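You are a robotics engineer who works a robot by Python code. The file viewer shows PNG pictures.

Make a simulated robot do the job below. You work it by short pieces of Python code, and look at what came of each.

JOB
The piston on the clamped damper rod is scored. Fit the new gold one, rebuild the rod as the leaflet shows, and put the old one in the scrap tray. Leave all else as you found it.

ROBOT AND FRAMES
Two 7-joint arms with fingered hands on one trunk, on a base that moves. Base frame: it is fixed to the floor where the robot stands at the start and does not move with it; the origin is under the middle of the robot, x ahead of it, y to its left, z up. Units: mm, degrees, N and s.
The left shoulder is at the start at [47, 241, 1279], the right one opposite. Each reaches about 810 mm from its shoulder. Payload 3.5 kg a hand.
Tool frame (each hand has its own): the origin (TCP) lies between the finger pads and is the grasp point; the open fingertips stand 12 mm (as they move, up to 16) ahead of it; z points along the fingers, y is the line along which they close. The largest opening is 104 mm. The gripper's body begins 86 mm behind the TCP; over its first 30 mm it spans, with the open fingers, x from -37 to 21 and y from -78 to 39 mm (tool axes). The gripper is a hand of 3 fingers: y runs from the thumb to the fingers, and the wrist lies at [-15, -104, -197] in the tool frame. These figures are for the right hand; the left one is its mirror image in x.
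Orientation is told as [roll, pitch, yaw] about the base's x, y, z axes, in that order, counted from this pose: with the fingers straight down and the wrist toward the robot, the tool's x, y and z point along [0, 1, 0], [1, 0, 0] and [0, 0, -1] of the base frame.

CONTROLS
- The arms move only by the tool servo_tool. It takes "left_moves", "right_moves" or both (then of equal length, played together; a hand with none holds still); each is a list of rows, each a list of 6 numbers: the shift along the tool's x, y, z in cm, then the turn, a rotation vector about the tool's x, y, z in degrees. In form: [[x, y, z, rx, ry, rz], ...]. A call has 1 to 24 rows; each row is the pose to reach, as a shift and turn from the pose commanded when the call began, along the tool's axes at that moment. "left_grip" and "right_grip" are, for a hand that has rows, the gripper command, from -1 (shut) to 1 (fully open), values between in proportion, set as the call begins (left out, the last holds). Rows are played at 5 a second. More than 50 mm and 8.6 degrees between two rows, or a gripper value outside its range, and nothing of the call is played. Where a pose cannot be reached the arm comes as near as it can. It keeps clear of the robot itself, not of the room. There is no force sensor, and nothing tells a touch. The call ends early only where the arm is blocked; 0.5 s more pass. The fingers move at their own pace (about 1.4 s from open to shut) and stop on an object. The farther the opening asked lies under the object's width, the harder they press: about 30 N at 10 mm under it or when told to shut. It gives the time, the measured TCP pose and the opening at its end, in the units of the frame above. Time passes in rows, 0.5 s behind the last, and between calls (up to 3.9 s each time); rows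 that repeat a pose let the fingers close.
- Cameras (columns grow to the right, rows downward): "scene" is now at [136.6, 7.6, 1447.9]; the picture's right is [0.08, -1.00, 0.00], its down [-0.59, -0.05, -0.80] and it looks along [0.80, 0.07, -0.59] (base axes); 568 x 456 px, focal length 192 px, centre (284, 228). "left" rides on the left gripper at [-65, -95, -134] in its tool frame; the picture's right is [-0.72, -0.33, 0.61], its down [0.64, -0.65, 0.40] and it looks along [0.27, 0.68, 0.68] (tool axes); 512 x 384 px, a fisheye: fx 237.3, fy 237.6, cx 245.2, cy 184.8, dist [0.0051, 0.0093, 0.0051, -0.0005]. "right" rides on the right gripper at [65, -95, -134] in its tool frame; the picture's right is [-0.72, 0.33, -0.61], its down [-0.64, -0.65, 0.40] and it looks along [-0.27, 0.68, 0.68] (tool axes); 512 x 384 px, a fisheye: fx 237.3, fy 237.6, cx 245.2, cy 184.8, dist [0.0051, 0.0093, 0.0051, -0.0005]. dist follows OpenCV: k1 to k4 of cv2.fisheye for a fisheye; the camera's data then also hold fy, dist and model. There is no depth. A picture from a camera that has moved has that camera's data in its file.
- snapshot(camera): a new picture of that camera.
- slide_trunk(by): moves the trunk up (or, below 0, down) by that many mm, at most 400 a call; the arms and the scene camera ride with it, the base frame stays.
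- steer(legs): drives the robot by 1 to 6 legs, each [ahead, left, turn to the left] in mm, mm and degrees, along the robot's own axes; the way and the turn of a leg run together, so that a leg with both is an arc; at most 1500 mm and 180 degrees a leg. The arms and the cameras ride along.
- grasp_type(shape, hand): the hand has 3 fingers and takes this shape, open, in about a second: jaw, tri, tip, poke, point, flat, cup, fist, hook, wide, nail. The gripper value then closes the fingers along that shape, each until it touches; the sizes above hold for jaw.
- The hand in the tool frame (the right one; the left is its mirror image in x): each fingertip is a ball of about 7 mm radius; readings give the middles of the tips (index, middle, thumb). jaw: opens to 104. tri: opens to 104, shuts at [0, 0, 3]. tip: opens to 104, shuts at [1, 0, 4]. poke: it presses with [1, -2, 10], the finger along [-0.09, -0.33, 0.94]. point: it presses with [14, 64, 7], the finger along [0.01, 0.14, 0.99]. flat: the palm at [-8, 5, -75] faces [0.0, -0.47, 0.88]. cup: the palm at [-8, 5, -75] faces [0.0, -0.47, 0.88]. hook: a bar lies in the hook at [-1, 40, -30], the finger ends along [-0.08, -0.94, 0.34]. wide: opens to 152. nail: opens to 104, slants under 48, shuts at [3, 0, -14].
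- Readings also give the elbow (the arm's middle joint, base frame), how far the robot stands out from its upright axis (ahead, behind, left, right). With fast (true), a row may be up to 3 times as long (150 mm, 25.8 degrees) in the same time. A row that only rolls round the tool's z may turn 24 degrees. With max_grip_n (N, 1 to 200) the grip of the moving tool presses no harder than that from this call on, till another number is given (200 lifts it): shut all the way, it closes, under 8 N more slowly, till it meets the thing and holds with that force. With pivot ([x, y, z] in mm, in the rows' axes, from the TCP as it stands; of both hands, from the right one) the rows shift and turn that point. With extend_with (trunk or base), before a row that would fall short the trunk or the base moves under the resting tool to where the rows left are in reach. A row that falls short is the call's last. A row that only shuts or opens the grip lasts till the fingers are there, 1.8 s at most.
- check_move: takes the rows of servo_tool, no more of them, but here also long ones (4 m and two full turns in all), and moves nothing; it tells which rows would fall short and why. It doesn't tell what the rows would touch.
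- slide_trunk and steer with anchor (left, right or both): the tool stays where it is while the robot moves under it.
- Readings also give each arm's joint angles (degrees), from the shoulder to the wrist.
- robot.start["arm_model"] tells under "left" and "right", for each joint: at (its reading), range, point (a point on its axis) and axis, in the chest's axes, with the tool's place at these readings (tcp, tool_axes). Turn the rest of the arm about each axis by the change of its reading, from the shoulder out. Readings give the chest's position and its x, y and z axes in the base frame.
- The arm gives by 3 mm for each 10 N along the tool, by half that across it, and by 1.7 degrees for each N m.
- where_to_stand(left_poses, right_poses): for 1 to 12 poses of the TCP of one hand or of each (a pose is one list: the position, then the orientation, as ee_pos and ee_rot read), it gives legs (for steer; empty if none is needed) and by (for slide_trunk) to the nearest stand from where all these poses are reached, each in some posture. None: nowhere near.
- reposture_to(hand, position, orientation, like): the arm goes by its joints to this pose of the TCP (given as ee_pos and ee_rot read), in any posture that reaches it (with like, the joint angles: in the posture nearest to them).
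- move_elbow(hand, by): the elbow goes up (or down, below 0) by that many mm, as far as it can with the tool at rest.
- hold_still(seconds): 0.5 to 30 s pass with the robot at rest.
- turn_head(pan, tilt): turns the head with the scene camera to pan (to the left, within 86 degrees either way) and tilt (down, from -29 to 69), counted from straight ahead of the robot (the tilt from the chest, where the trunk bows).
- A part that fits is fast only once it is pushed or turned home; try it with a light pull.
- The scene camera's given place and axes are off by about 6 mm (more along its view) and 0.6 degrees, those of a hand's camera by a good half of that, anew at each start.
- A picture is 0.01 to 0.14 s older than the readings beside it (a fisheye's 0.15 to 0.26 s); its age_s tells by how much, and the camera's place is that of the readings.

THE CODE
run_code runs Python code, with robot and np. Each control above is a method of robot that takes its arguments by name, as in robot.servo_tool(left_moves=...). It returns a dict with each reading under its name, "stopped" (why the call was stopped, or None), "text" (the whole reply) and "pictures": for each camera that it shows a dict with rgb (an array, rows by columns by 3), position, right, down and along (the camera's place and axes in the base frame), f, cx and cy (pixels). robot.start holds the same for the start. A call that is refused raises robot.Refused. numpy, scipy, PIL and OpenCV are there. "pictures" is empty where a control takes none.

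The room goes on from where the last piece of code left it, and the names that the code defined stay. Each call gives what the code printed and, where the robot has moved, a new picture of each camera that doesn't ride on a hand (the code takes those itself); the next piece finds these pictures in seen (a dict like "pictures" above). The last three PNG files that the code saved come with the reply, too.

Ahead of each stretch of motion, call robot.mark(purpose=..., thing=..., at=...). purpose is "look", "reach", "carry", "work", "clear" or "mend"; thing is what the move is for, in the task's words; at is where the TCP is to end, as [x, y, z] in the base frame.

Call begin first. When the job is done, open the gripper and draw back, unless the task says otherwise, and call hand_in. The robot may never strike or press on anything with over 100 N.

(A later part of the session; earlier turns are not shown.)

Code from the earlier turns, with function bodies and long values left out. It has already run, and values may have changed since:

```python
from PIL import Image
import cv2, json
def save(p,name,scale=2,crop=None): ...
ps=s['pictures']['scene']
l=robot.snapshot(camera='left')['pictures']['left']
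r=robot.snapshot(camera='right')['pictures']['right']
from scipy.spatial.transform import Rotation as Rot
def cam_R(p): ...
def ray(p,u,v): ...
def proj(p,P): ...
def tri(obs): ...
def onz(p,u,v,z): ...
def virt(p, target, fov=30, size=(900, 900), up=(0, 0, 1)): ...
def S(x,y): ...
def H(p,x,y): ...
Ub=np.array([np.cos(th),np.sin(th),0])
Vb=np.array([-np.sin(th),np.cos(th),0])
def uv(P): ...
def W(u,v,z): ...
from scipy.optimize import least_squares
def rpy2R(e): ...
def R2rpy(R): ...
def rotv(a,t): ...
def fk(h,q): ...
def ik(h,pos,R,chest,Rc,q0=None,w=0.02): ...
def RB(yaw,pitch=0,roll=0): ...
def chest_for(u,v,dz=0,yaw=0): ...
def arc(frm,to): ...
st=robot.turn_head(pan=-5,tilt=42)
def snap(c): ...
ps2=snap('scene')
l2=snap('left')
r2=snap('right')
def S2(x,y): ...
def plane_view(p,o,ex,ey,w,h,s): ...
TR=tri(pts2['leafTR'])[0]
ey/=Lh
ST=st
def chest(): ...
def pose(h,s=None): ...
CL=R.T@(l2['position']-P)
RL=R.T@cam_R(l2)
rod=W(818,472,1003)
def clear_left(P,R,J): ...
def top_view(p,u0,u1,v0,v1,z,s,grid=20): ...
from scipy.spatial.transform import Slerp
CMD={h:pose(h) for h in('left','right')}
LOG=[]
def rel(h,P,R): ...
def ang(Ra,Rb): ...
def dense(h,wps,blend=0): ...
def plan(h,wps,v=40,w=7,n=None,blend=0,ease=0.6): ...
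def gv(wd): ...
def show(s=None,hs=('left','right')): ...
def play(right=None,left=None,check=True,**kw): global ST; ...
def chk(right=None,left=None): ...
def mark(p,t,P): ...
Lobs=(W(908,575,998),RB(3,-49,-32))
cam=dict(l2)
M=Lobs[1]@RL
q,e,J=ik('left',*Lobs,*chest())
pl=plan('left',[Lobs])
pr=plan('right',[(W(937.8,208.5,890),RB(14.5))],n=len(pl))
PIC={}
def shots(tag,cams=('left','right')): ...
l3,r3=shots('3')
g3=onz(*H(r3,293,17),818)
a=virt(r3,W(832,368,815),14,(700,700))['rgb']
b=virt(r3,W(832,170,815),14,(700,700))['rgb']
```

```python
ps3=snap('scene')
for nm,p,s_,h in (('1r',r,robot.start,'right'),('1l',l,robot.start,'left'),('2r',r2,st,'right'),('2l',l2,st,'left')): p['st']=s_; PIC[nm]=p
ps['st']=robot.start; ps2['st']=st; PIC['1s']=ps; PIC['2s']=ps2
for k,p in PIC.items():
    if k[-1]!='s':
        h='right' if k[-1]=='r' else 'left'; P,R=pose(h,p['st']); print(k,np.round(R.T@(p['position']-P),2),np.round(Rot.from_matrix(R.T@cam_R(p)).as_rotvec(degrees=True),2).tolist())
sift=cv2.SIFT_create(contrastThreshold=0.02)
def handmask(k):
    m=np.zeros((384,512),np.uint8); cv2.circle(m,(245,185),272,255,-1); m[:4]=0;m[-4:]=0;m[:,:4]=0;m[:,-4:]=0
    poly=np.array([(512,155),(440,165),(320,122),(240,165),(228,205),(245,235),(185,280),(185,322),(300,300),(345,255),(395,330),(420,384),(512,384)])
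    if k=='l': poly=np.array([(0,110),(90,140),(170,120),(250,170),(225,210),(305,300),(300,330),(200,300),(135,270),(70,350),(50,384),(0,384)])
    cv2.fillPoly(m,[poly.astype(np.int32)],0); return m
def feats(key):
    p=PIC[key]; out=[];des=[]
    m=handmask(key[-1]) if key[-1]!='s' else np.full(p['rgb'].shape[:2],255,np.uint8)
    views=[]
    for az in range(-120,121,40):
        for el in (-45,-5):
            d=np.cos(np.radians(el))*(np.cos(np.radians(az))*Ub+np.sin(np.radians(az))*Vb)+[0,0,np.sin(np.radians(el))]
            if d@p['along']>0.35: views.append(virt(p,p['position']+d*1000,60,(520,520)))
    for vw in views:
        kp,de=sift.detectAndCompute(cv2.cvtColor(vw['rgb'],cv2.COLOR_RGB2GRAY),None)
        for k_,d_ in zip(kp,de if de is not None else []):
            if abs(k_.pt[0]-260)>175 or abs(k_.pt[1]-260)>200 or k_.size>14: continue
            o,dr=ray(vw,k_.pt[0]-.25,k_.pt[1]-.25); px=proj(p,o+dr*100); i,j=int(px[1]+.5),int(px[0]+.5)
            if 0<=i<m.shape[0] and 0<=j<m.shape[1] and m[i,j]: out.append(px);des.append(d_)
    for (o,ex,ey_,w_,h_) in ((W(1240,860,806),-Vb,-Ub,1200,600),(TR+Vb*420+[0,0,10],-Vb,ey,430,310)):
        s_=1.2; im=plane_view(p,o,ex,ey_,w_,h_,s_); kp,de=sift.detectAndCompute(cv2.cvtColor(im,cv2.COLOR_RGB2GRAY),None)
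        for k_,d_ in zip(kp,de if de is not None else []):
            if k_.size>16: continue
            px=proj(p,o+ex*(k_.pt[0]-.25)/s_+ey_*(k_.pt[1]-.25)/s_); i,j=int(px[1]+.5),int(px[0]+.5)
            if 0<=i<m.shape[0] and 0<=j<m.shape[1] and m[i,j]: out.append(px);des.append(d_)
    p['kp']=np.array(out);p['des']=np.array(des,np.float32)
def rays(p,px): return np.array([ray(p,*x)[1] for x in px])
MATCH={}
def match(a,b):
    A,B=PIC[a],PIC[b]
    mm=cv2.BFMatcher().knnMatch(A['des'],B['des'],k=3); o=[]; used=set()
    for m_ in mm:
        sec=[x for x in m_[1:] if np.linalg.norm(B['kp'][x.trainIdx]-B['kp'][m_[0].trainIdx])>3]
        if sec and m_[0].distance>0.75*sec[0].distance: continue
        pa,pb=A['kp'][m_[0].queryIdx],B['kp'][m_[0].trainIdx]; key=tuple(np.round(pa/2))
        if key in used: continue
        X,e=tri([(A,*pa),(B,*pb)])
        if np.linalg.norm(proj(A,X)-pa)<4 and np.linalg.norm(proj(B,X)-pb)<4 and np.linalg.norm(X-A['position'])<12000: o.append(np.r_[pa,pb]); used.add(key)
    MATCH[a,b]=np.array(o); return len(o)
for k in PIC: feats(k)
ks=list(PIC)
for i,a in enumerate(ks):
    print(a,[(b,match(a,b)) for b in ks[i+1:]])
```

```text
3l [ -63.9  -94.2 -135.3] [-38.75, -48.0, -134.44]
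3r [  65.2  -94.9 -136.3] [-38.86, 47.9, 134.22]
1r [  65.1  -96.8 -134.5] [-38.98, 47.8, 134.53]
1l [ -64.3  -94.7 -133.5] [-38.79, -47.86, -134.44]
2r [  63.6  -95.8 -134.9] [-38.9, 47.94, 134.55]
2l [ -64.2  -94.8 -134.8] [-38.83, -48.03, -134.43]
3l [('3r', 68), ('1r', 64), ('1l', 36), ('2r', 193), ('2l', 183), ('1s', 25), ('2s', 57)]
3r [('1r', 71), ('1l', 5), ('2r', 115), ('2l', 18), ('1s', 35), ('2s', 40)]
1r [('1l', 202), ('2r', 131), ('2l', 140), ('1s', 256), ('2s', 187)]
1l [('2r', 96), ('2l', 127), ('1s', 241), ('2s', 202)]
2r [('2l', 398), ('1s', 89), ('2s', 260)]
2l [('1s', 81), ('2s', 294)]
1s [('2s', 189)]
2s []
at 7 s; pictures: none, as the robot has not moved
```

```python
def local_rays(p,px):
    q=dict(p); q.update(position=np.zeros(3),right=[1,0,0],down=[0,1,0],along=[0,0,1]); return np.array([ray(q,*x)[1] for x in px])
def run_ba(sig_p=0.4,sig_r=0.08,verbose=True):
    ks=list(PIC); n=len(ks); ci={'l':0,'r':1,'s':2}
    D={k:(local_rays(PIC[k[0]],m[:,:2]),local_rays(PIC[k[1]],m[:,2:])) for k,m in MATCH.items() if len(m)>3}
    def cams(x):
        out={}
        for i,k in enumerate(ks):
            p=PIC[k]; Rm=cam_R(p); c_=x[6*ci[k[-1]]:6*ci[k[-1]]+6]; e=x[24+6*i:30+6*i]
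            o=np.array(p['position'])+Rm@c_[:3]+e[:3]; Rn=Rot.from_rotvec(e[3:],degrees=True).as_matrix()@Rm@Rot.from_rotvec(c_[3:],degrees=True).as_matrix()
            if k[0]=='1' and len(k)==2:
                B=Rot.from_rotvec(x[21:24],degrees=True).as_matrix(); o=B@o+x[18:21]; Rn=B@Rn
            out[k]=(o,Rn)
        return out
    def f(x):
        C=cams(x); rs=[]
        for (a,b),(da,db) in D.items():
            A=da@C[a][1].T; B=db@C[b][1].T; t=C[b][0]-C[a][0]; t=t/np.linalg.norm(t)
            na=np.cross(t,A); nb=np.cross(t,B); e=(na*B).sum(1)/np.sqrt((na**2).sum(1)+(nb**2).sum(1))*230/0.3
            rs.append(np.sign(e)*np.sqrt(2*np.log1p(e*e/2)))
        pr=np.r_[x[:12]/np.tile([2.5]*3+[.3]*3,2),x[12:18]/([5]*3+[.5]*3),x[18:24]/[4,4,1,.1,.1,.3],x[24:]/np.tile([sig_p]*3+[sig_r]*3,n)]
        return np.r_[np.concatenate(rs),pr]
    s=least_squares(f,np.zeros(24+6*n)); x=s.x; cov=np.linalg.inv(s.jac.T@s.jac); sd=np.sqrt(np.diag(cov))
    if verbose:
        print('cost',s.cost,len(s.fun),'median',np.median(abs(s.fun)))
        for i,nm in enumerate(['L','R','S','base']): print(nm,np.round(x[6*i:6*i+6],2).tolist(),np.round(sd[6*i:6*i+6],2).tolist())
        for i,k in enumerate(ks): print(k,np.round(x[24+6*i:30+6*i],2).tolist())
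    C=cams(x); out={}
    for k in ks:
        q=dict(PIC[k]); q.update(position=C[k][0],right=C[k][1][:,0],down=C[k][1][:,1],along=C[k][1][:,2]); out[k]=q
    return x,out
xba,CAL=run_ba()
```

```text
cost 2095.995843360323 3875 median 0.44277991760113744
L [2.74, 1.09, 4.28, 0.01, 0.02, -0.1] [1.39, 0.73, 0.8, 0.11, 0.08, 0.09]
R [1.69, 0.94, -0.77, -0.3, 0.35, 0.1] [0.75, 1.4, 0.79, 0.09, 0.11, 0.09]
S [-0.85, 0.35, -9.51, 0.0, -0.41, -0.34] [1.33, 1.25, 1.26, 0.1, 0.11, 0.1]
base [0.03, -0.07, 0.23, 0.08, -0.11, 0.09] [1.6, 1.58, 0.67, 0.06, 0.05, 0.06]
3l [0.34, 0.08, -0.01, -0.04, 0.01, 0.06]
3r [0.35, 0.11, -0.07, 0.02, 0.04, -0.39]
1r [0.07, -0.09, -0.2, -0.01, -0.03, 0.16]
1l [-0.21, 0.02, 0.34, -0.04, -0.04, -0.11]
2r [-0.42, 0.07, 0.3, -0.03, 0.0, 0.21]
2l [-0.09, -0.32, -0.41, 0.05, 0.07, 0.06]
1s [0.14, 0.07, -0.1, 0.04, 0.01, -0.06]
2s [-0.18, 0.07, 0.16, -0.03, 0.01, 0.08]
at 7 s; pictures: none, as the robot has not moved
```

```python
xba,CAL=run_ba(0.8,0.2)
def HC(k,x,y): return (CAL[k],(x+.5)/2-.5,(y+.5)/2-.5)
# bench features matched automatically
for a,b in (('3r','2r'),('3r','1r'),('3r','2l')):
    for m in MATCH[a,b]:
        X,e=tri([(CAL[a],*m[:2]),(CAL[b],*m[2:])]); X=uv(X)
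        if 640<X[0]<1230 and 60<X[1]<450 and 780<X[2]<840 and max(e)<1: print(a,b,X,e)
ims=[top_view(CAL[k],810,930,280,400,808,6) for k in('2r','3r')]
Image.fromarray(np.hstack(ims)).save('a.png')
```

```text
cost 2071.904269391801 3875 median 0.43499827170928335
L [2.38, 1.04, 4.34, -0.02, -0.01, -0.09] [1.63, 1.13, 1.12, 0.16, 0.14, 0.15]
R [1.07, -0.01, -0.39, -0.25, 0.29, 0.07] [1.15, 1.59, 1.17, 0.15, 0.16, 0.15]
S [-0.97, 0.17, -8.48, 0.01, -0.42, -0.33] [1.73, 1.56, 1.81, 0.17, 0.19, 0.18]
base [-0.15, -0.78, 0.36, 0.05, -0.07, 0.08] [2.08, 2.23, 0.8, 0.08, 0.07, 0.11]
3l [0.5, -0.09, -0.01, -0.04, 0.01, 0.07]
3r [0.78, 0.57, -0.05, -0.02, 0.08, -0.45]
1r [0.1, -0.46, -0.17, 0.0, -0.07, 0.13]
1l [-0.36, 0.41, 0.58, -0.06, -0.07, -0.13]
2r [-0.78, 0.03, 0.32, -0.06, 0.02, 0.18]
2l [-0.19, -0.73, -0.83, 0.06, 0.09, 0.1]
1s [0.25, 0.01, -0.17, 0.05, -0.01, -0.03]
2s [-0.3, 0.26, 0.34, -0.03, 0.04, 0.12]
3r 2r [1075.8  281.7  807.4] [0.3, 0.3]
3r 2r [1181.1  253.6  829.7] [0.9, 0.9]
3r 2r [1077.6  251.9  831. ] [0.3, 0.3]
3r 1r [1046.9  337.4  822.7] [0.9, 0.9]
3r 1r [1055.7  278.2  825.1] [0.4, 0.4]
3r 1r [898.7 448.6 812. ] [0.9, 0.9]
at 7 s; pictures: a.png
```

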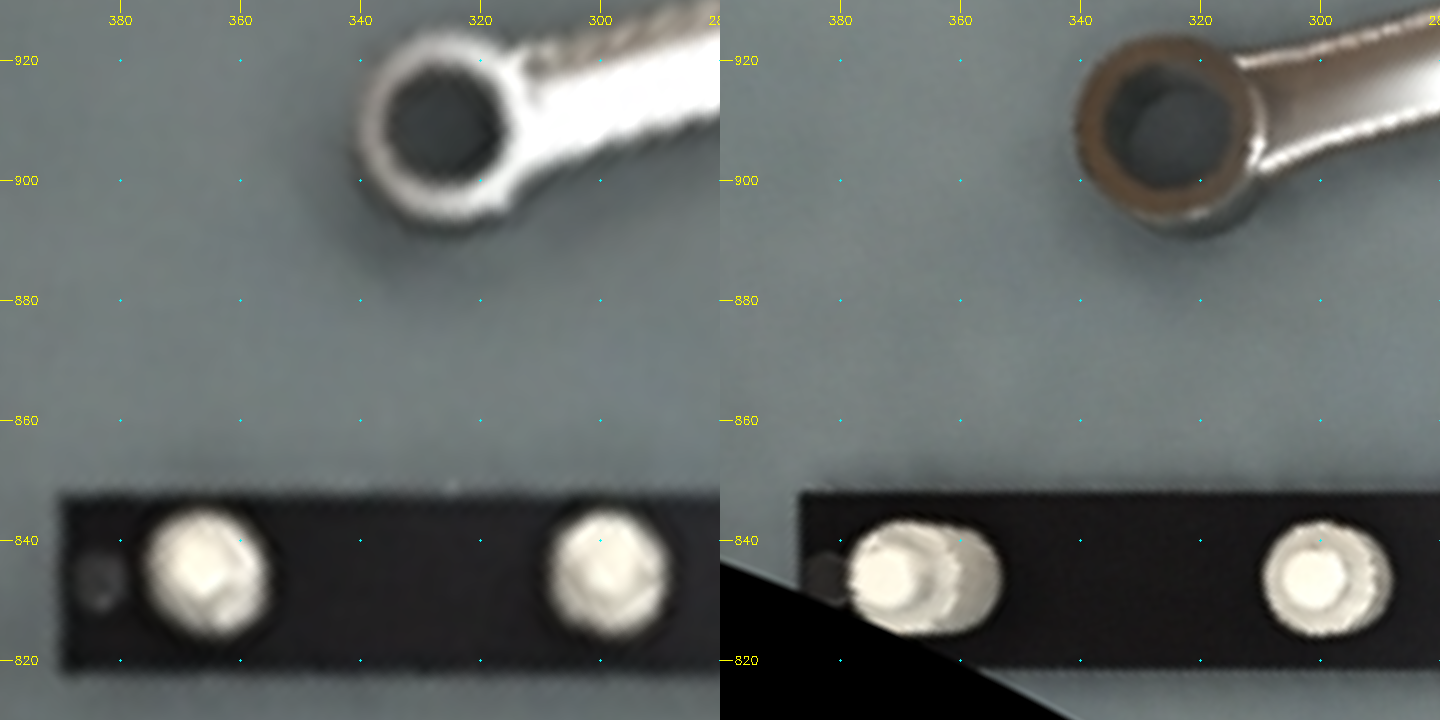

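```python
def corr(p,k=None):
    k=k or p['cam']; i={'l':0,'r':1,'s':2}[k]; c_=xba[6*i:6*i+6]; Rm=cam_R(p); q=dict(p)
    Rn=Rm@Rot.from_rotvec(c_[3:],degrees=True).as_matrix()
    q.update(position=np.array(p['position'])+Rm@c_[:3],right=Rn[:,0],down=Rn[:,1],along=Rn[:,2]); return q
# camera in tool frame (mean of readings + mount error)
CT={}
for k,h in(('l','left'),('r','right')):
    os_=[];Rs_=[]
    for kk,p in PIC.items():
        if kk[-1]==k:
            P,R=pose(h,p['st']); q=corr(p,k); os_.append(R.T@(q['position']-P)); Rs_.append(R.T@cam_R(q))
    CT[k]=(np.mean(os_,0),Rot.from_matrix(Rs_).mean().as_matrix()); print(k,CT[k][0])
def toolcam(p,k='r'):
    q=dict(p); o,M=CT[k]; q.update(position=o,right=M[:,0],down=M[:,1],along=M[:,2]); return q
def circ(vw,C,r_,col=(255,255,0),n=(0,0,1),sphere=False,step=10):
    n=np.array(n,float)
    if sphere: n=np.asarray(C)-vw['position']
    n=n/np.linalg.norm(n); a=np.cross(n,[0.3,0.8,0.1]); a/=np.linalg.norm(a); b=np.cross(n,a)
    t=np.radians(np.arange(0,360,step)); px=proj(vw,np.asarray(C)+r_*(np.cos(t)[:,None]*a+np.sin(t)[:,None]*b))
    for x in px: cv2.circle(vw['rgb'],(int(round(x[0])),int(round(x[1]))),1,col,-1)
ims=[]
for key in('3r','2r'):
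    tc=toolcam(PIC[key]); vw=virt(tc,[0,0,0],50,(700,900),up=(0,1,0))
    for t in PIC[key]['st']['right_fingertips']: circ(vw,t,7,sphere=True)
    ims.append(vw['rgb'])
Image.fromarray(np.hstack(ims)).save('l.png')
Image.fromarray(top_view(CAL['3r'],880,980,170,350,807,8,10)).save('a.png')
```

```text
l [ -64.   -93.  -129.7]
r [  64.   -95.7 -136.2]
at 7 s; pictures: l.png, a.png
```

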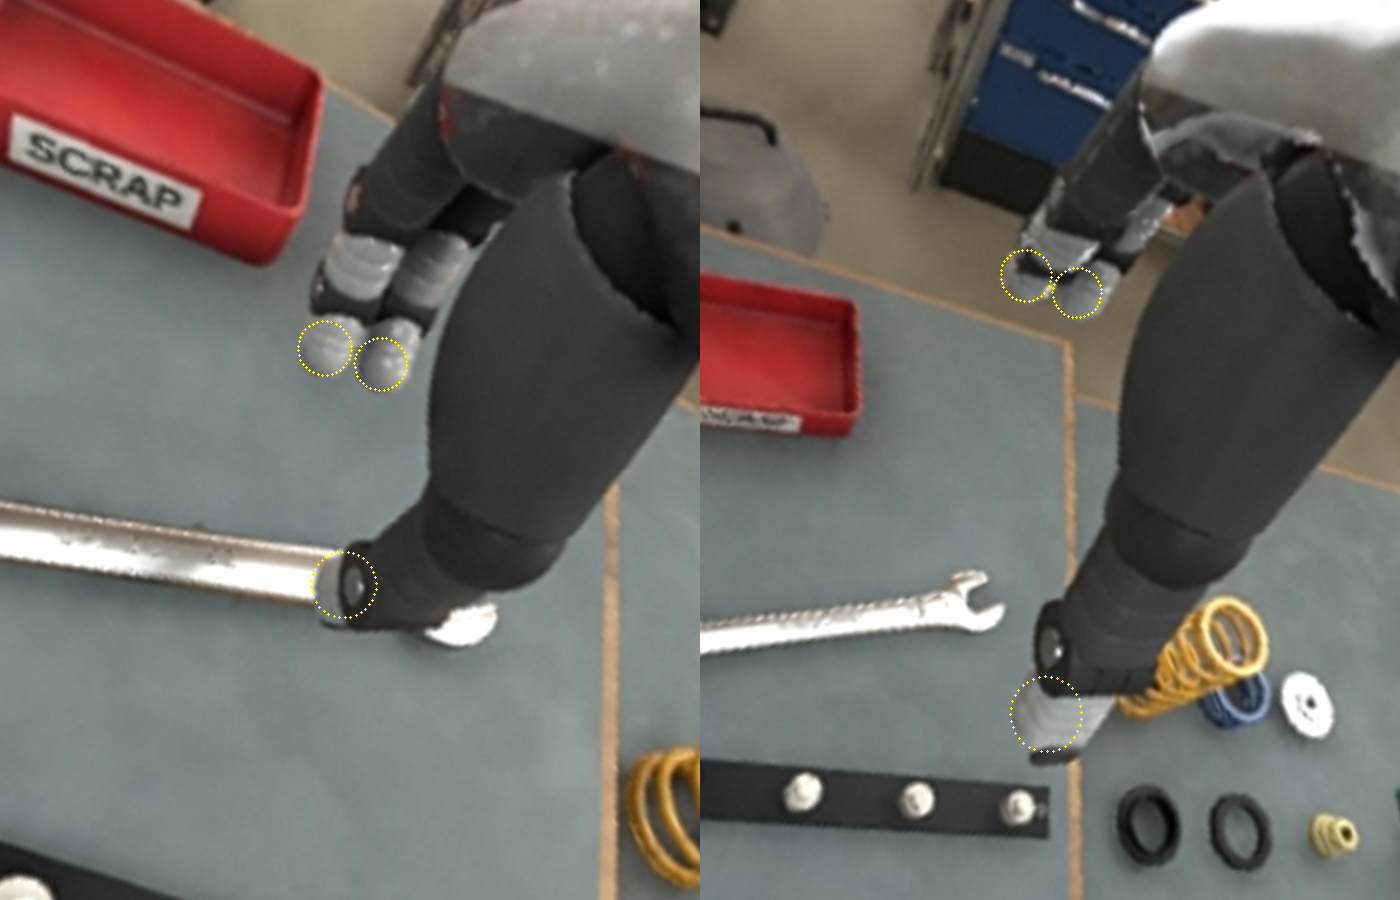

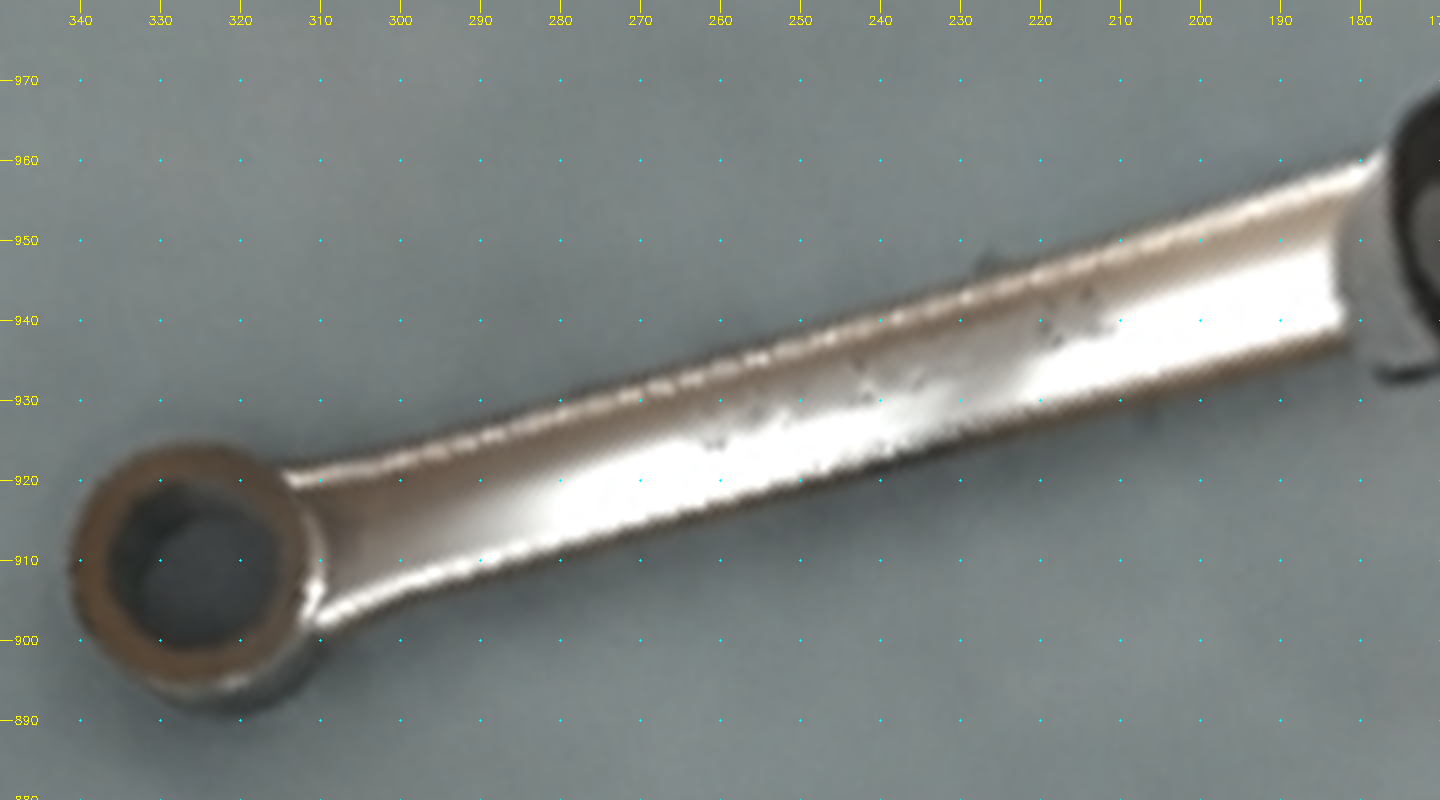

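```python
SPG=(W(943.3,205.6,811.5),RB(15.5,-2))
mark('reach','spanner',SPG[0])
play(right=plan('right',[SPG],v=22),right_grip=gv(36)); show(hs=['right']); print(ST['right_fingertips'])
r4,=shots('4',['right']); save(r4,'r.png')
def tview(p,x0,x1,y0,y1,z,s,grid=10,k='r'):
    # plane z=const of the tool frame; picture: left = +x, up = +y
    im=plane_view(toolcam(p,k),np.array([x1,y1,z],float),np.array([-1.,0,0]),np.array([0,-1.,0]),x1-x0,y1-y0,s).copy()
    for y in np.arange(np.ceil(y0/grid)*grid,y1,grid):
        j=int(round((y1-y)*s)); cv2.putText(im,'%d'%y,(2,j+4),0,0.4,(255,255,0),1)
        for x in np.arange(np.ceil(x0/grid)*grid,x1,grid): cv2.circle(im,(int(round((x1-x)*s)),j),1,(0,255,255),-1)
    for x in np.arange(np.ceil(x0/grid)*grid,x1,grid): cv2.putText(im,'%d'%x,(int(round((x1-x)*s))-10,14),0,0.4,(255,255,0),1)
    return im
Image.fromarray(tview(r4,-30,150,-45,45,3,8)).save('a.png')
```

```text
right uvz [940.  204.8 813.5] rpy [-0.1 -2.  15.3] err [-3.3 -0.8  2. ] 0.2deg w 34.7 q [39, 27, -35, 62, 40, -44, -2]
t 8.7 stopped None chest [ 370.1  472.5 1281.2]
[[6.3, 25.1, 4.3], [-11.0, 25.9, 4.0], [0.2, -25.1, 2.8]]
at 9 s; pictures: scene, r.png, a.png
```

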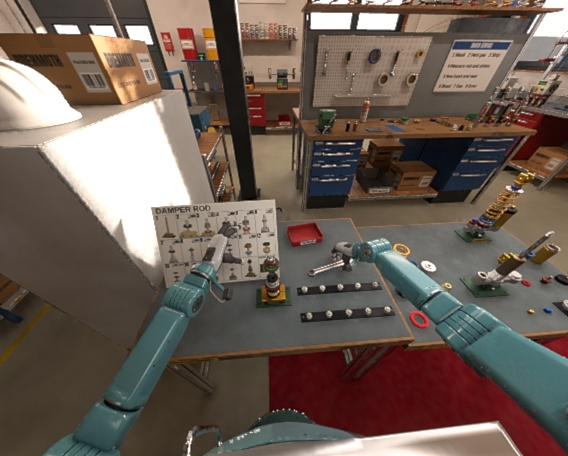

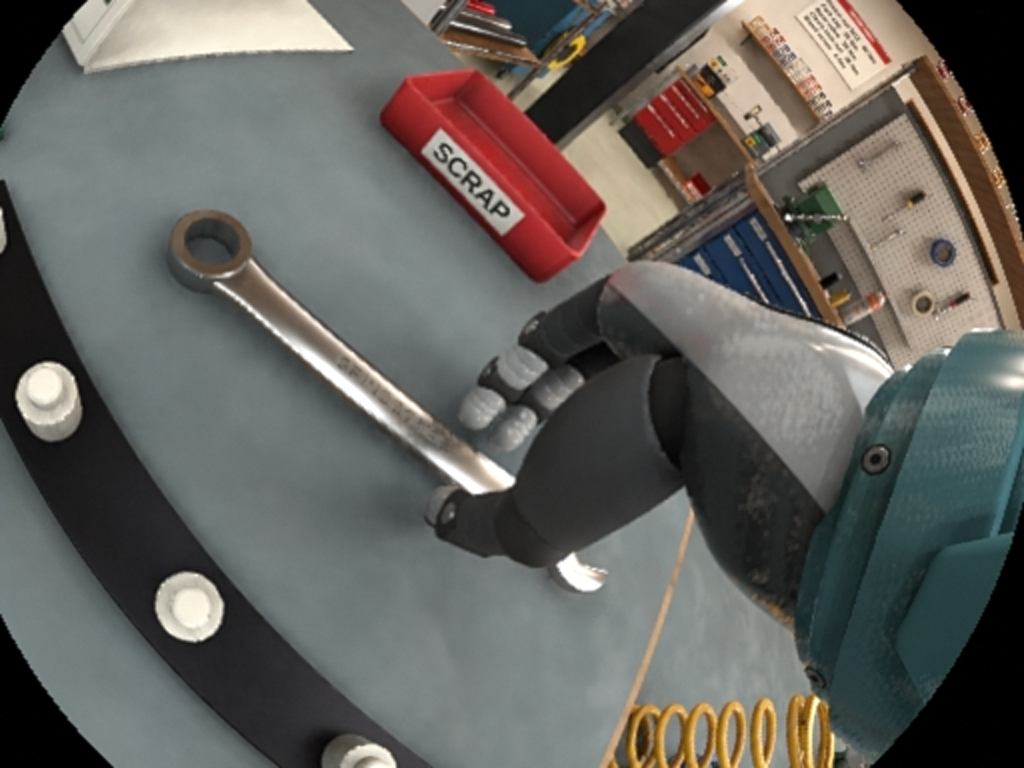

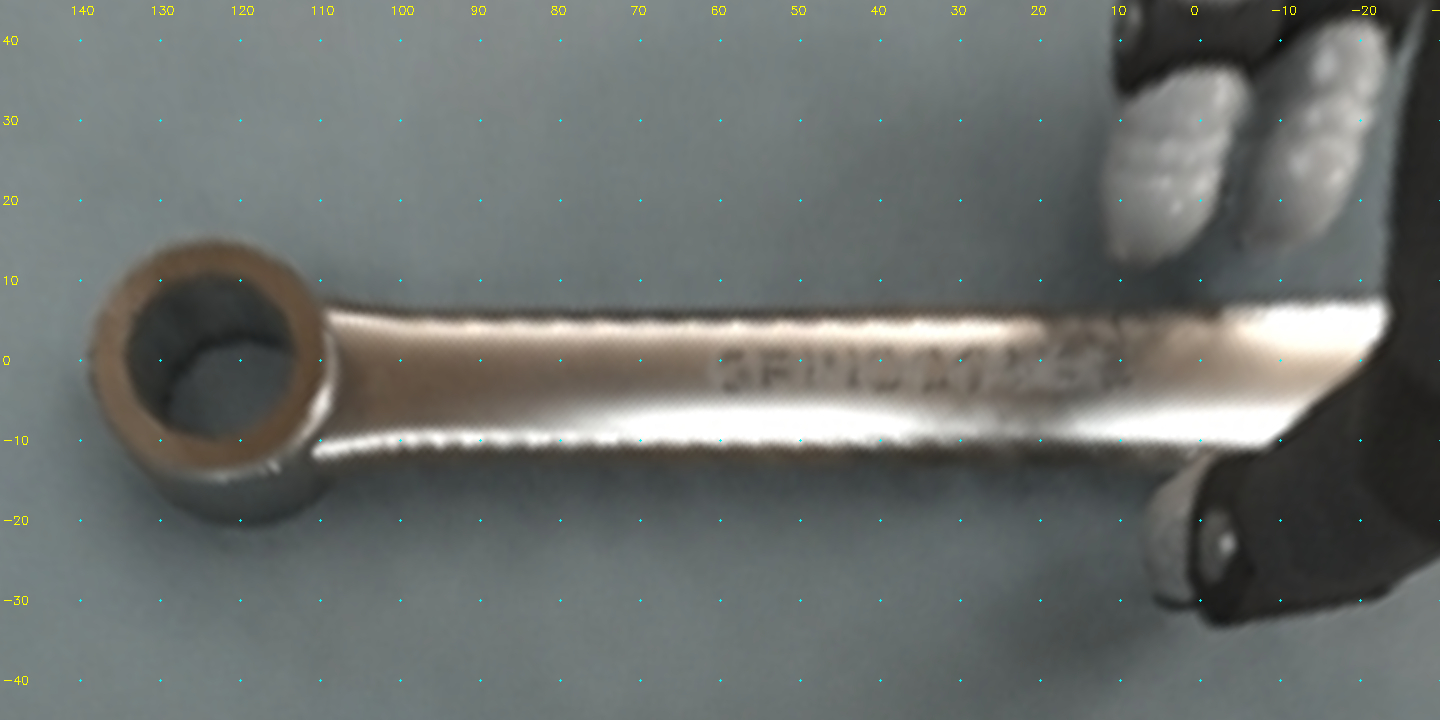

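```python
def addview(k,others=None):
    feats(k); print(k,[(b,match(k,b)) for b in (others or PIC) if b!=k and 'des' in PIC[b]])
addview('4r',['3r','2r','1r','3l','2l','2s'])
xba,CAL=run_ba(0.8,0.2)
def t2px(p,x,y,z,k='r'): return proj(toolcam(p,k),np.array([x,y,z],float))
ring4=t2px(r4,123.9,0.5,3)
ring3=proj(CAL['3r'],W(909.3,325.7,807))
X,e=tri([(CAL['4r'],*ring4),(CAL['3r'],*ring3)]); print('ring top',uv(X),e)
o,M=CT['r']; Rt=cam_R(CAL['4r'])@M.T; Pt=CAL['4r']['position']-Rt@o; print('tool from BA',uv(Pt),R2rpy(Rt)+[0,0,30.2]); print('ring in tool',Rt.T@(X-Pt))
ims=[top_view(CAL[k],810,930,200,320,802,6) for k in('3r','4r')]
Image.fromarray(np.hstack(ims)).save('a.png')
```

```text
4r [('3r', 309), ('2r', 45), ('1r', 78), ('3l', 13), ('2l', 8), ('2s', 26)]
cost 2337.7021753566087 4360 median 0.435183171273957
L [1.98, 1.43, 4.42, 0.01, -0.03, -0.1] [1.58, 1.08, 1.09, 0.16, 0.14, 0.14]
R [1.02, 0.01, -0.64, -0.25, 0.25, 0.03] [1.11, 1.57, 1.16, 0.14, 0.15, 0.15]
S [-1.34, 0.53, -9.09, 0.05, -0.42, -0.34] [1.69, 1.54, 1.68, 0.17, 0.19, 0.18]
base [-0.38, -0.89, 0.15, 0.04, -0.07, 0.07] [2.0, 2.21, 0.79, 0.07, 0.07, 0.11]
3l [0.55, -0.09, -0.04, -0.04, -0.01, 0.07]
3r [1.2, 0.45, -0.4, -0.05, -0.02, -0.5]
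1r [0.16, -0.44, -0.22, -0.02, -0.14, 0.08]
1l [-0.44, 0.4, 0.52, -0.07, -0.07, -0.12]
2r [-0.68, 0.0, 0.37, -0.1, -0.06, 0.13]
2l [-0.12, -0.74, -0.73, 0.07, 0.08, 0.11]
1s [0.26, 0.01, -0.2, 0.04, -0.01, -0.03]
2s [-0.32, 0.29, 0.37, -0.03, 0.02, 0.11]
4r [-0.62, 0.13, 0.35, 0.09, 0.26, 0.17]
ring top [909.8 326.  805.7] [0.1, 0.1]
tool from BA [940.4 204.  812.6] [-0.1 -1.7 15.6]
ring in tool [125.7   3.2   6.8]
at 9 s; pictures: a.png
```

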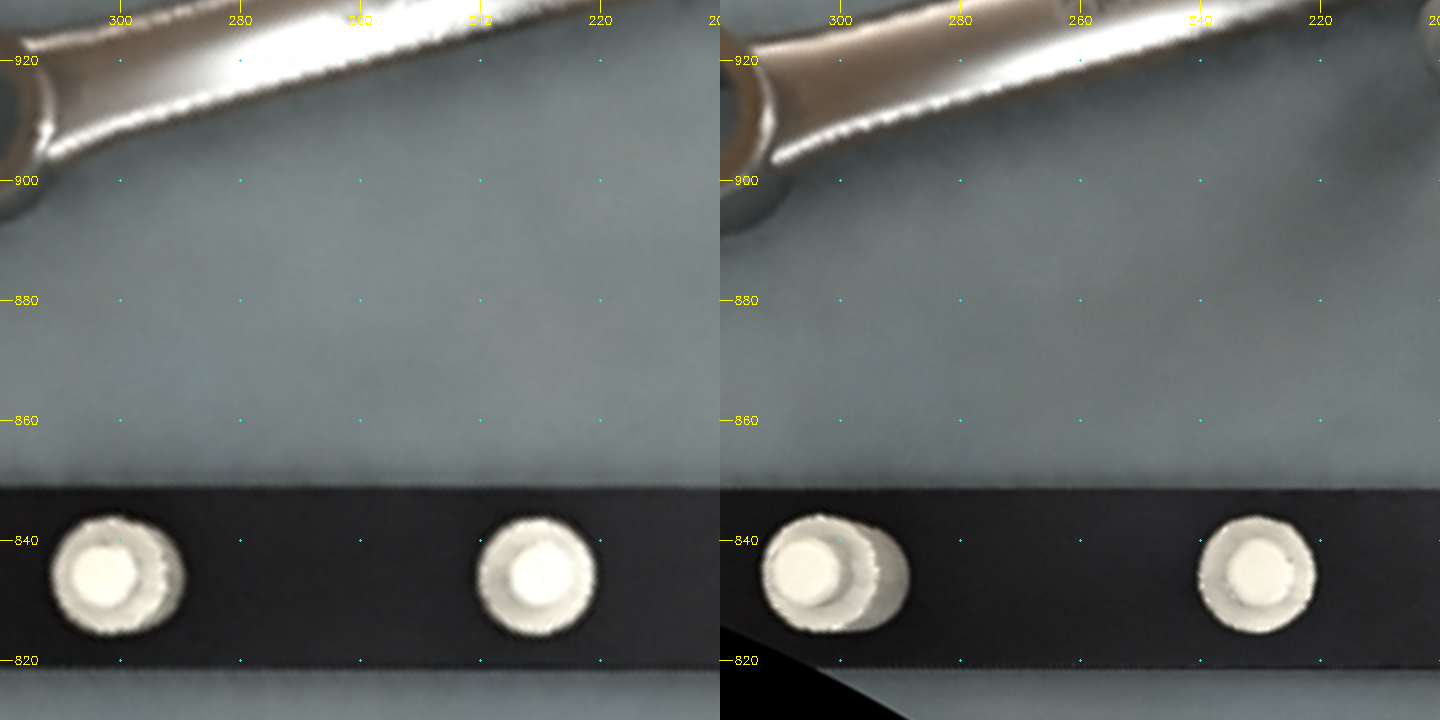

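```python
SPG=(SPG[0]+SPG[1]@np.array([0,3,0])+[0,0,-5.5],SPG[1])
play(right=plan('right',[SPG],n=2)); show(hs=['right']); print(ST['right_fingertips'])
r5,=shots('5',['right'])
print(uv(r5['position']-r4['position']))
Image.fromarray(tview(r5,-30,150,-45,45,1.5,8)).save('a.png')
```

```text
right uvz [945.3 205.  812.4] rpy [-0.1 -1.9 15.4] err [-0.9 -1.4  6.3] 0.2deg w 38.2 q [40, 26, -36, 59, 41, -43, -3]
t 9.6 stopped None chest [ 369.9  471.5 1280.4]
[[6.3, 25.1, 4.3], [-11.0, 25.9, 4.0], [0.0, -29.9, 2.9]]
[ 5.   0.8 -0.3]
at 10 s; pictures: scene, a.png
```

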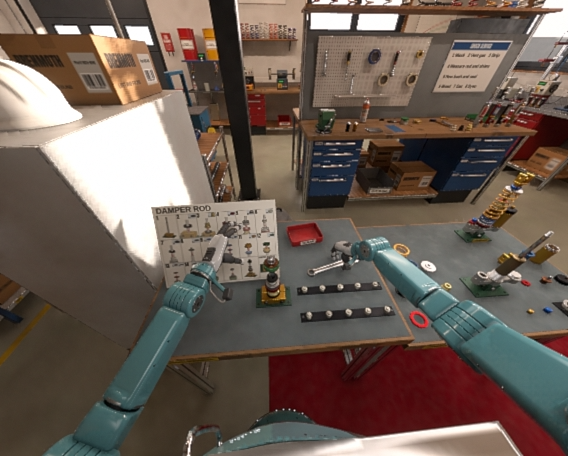

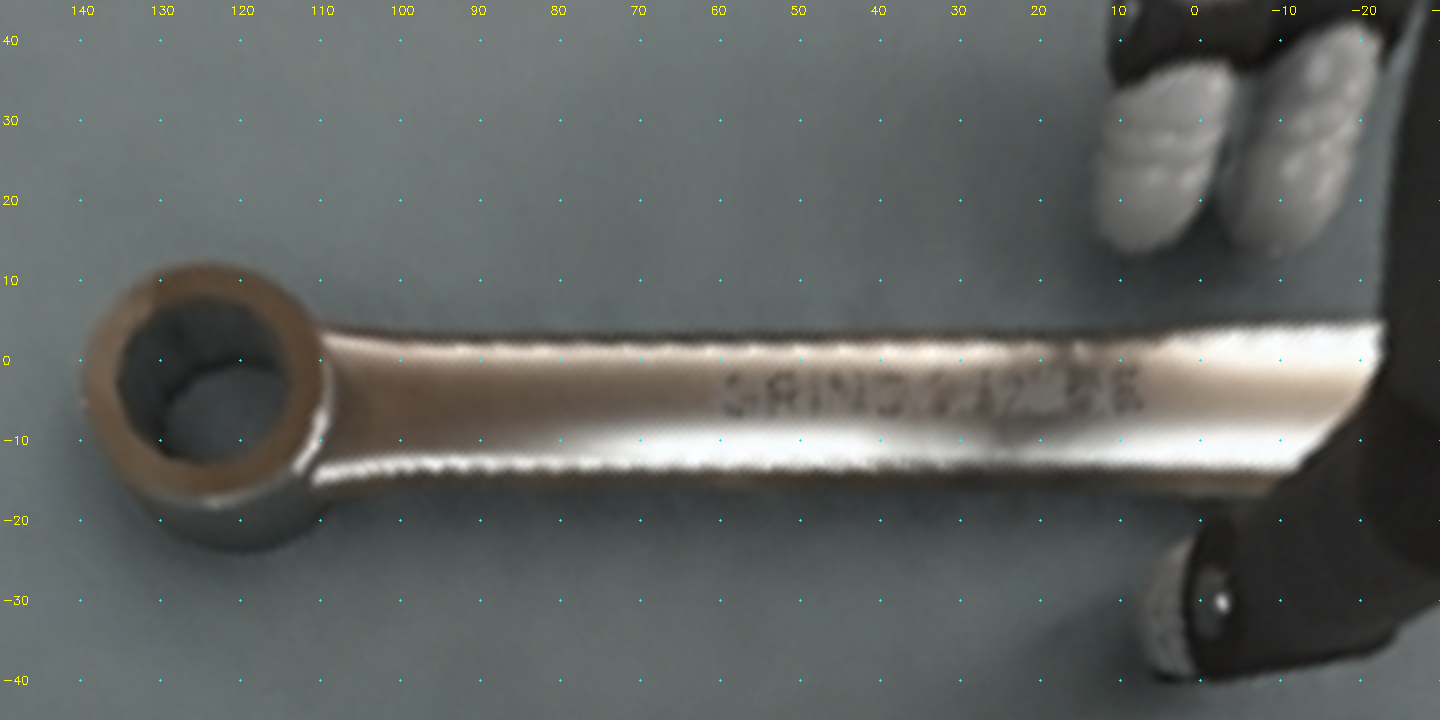

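```python
SPG=(W(943.6,205.7,811.5),RB(15.5,0))
play(right=plan('right',[SPG],n=2)); show(hs=['right']); print(ST['right_fingertips'])
r6,=shots('6',['right'])
def gridv(vw,step=100):
    im=vw['rgb'].copy()
    for x in range(0,im.shape[1],step):
        for y in range(0,im.shape[0],step): cv2.drawMarker(im,(x,y),(0,255,255),0,6,1)
    return im
foot=tri([HC('3r',311,118),HC('4r',354,49),HC('2r',234,275)]); print('foot',uv(foot[0]),foot[1])
Image.fromarray(np.vstack([np.hstack([gridv(virt(CAL[k],T,6,(400,400))) for k in('2r','3r','4r')]) for T in(foot[0],W(896,452,801))])).save('l.png')
Image.fromarray(tview(r6,-30,150,-45,45,3,8)).save('a.png')
```

```text
right uvz [942.8 204.6 812.7] rpy [-0.1  0.1 15.3] err [-0.8 -1.1  1.2] 0.2deg w 33.7 q [41, 26, -36, 59, 41, -45, -3]
t 10.5 stopped None chest [ 371.5  472.2 1279.8]
[[6.3, 25.1, 4.3], [-11.0, 25.9, 4.0], [-0.8, -21.8, 3.2]]
foot [1094.5  460.4  796.4] [0.2, 0.3, 0.1]
at 10 s; pictures: scene, l.png, a.png
```

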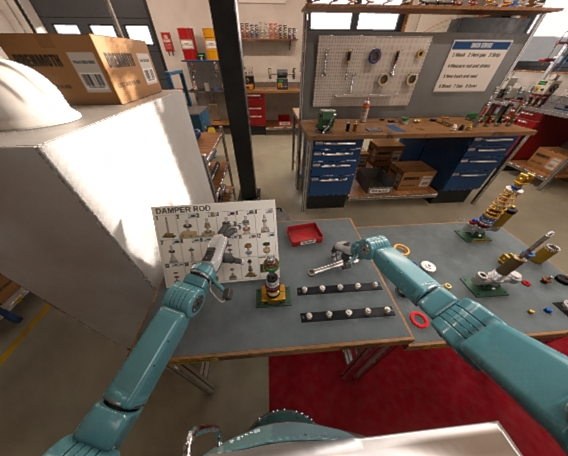

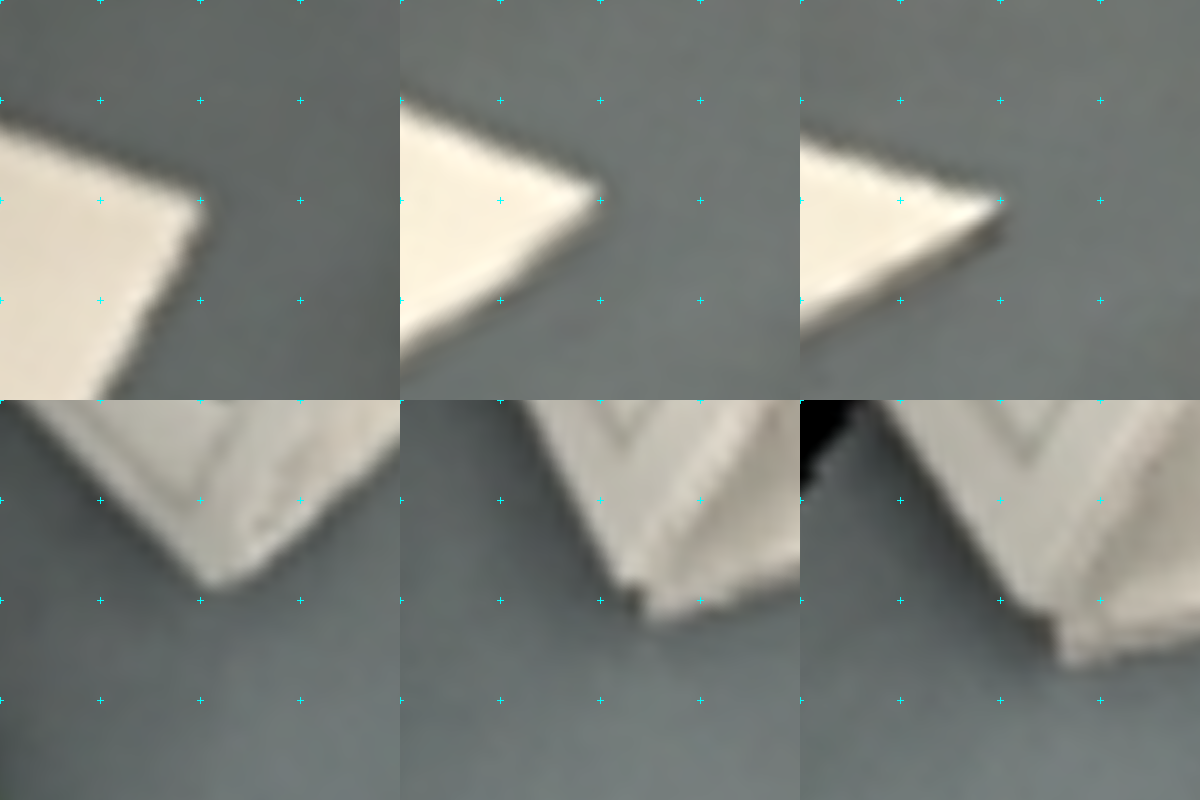

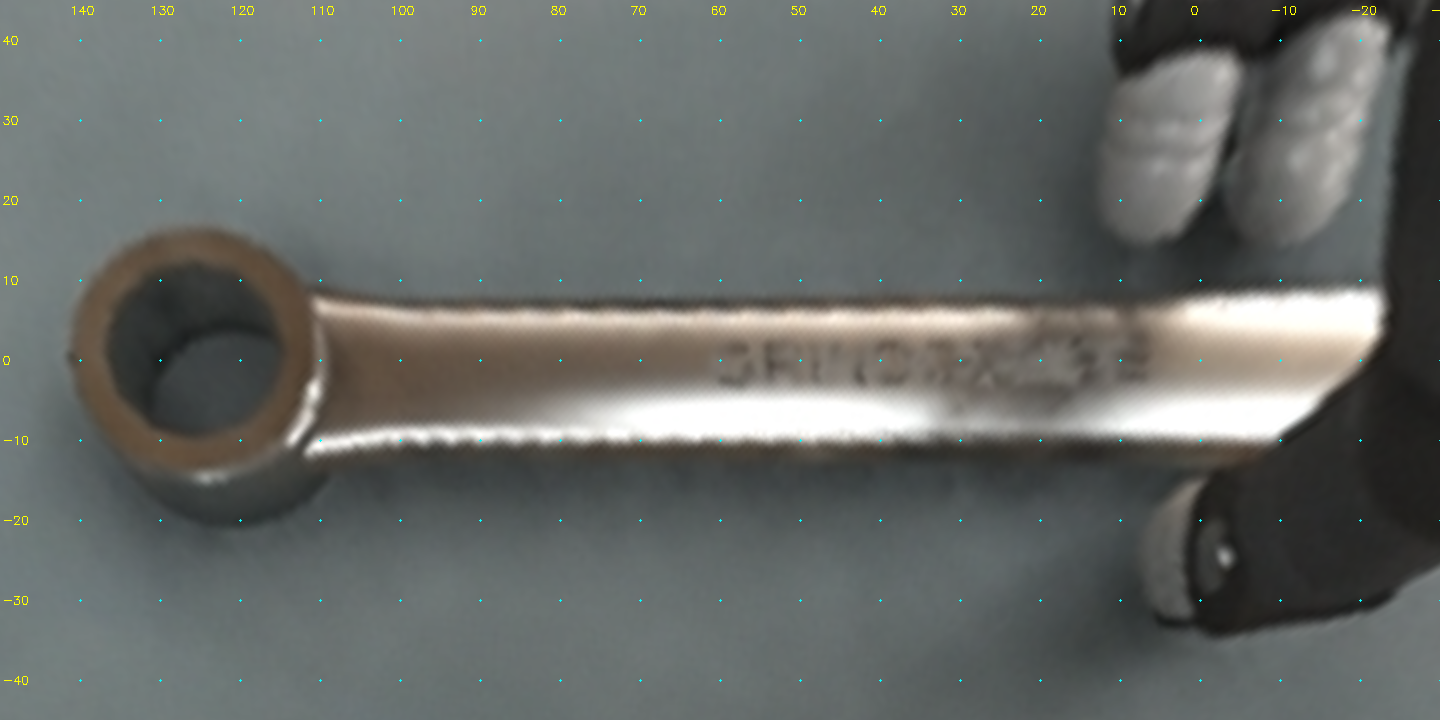

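```python
SPG=(W(943.6,205.7,810.6),RB(15.5,3.5))
play(right=plan('right',[SPG],n=2)+[SPG]*2,right_grip=-1); show(hs=['right']); print(ST['right_fingertips'])
r7,=shots('7',['right'])
mark('carry','spanner',SPG[0]+[0,0,40])
play(right=plan('right',[(SPG[0]+[0,0,40],SPG[1])],v=14)); show(hs=['right']); print(ST['right_fingertips'])
r8,=shots('8',['right'])
Image.fromarray(np.vstack([tview(p,-30,150,-30,40,3,8) for p in(r7,r8)])).save('a.png'); save(r8,'r.png')
```

```text
right uvz [943.4 205.2 813.3] rpy [ 0.1  3.5 15.2] err [-0.2 -0.5  2.7] 0.3deg w 16.0 q [44, 24, -37, 56, 42, -49, -3]
t 11.8 stopped None chest [ 371.4  472.3 1279.9]
[[5.8, 12.4, 4.1], [-10.9, 14.3, 4.2], [0.5, -16.6, 2.2]]
right uvz [941.7 204.2 851.6] rpy [ 0.   3.6 15.2] err [-1.9 -1.5  1. ] 0.3deg w 0.0 q [44, 27, -36, 64, 41, -56, 1]
t 13.1 stopped None chest [ 371.5  472.3 1279.9]
[[5.9, 5.5, 4.1], [-11.0, 4.6, 4.0], [0.3, -7.0, 3.3]]
at 13 s; pictures: scene, a.png, r.png
```

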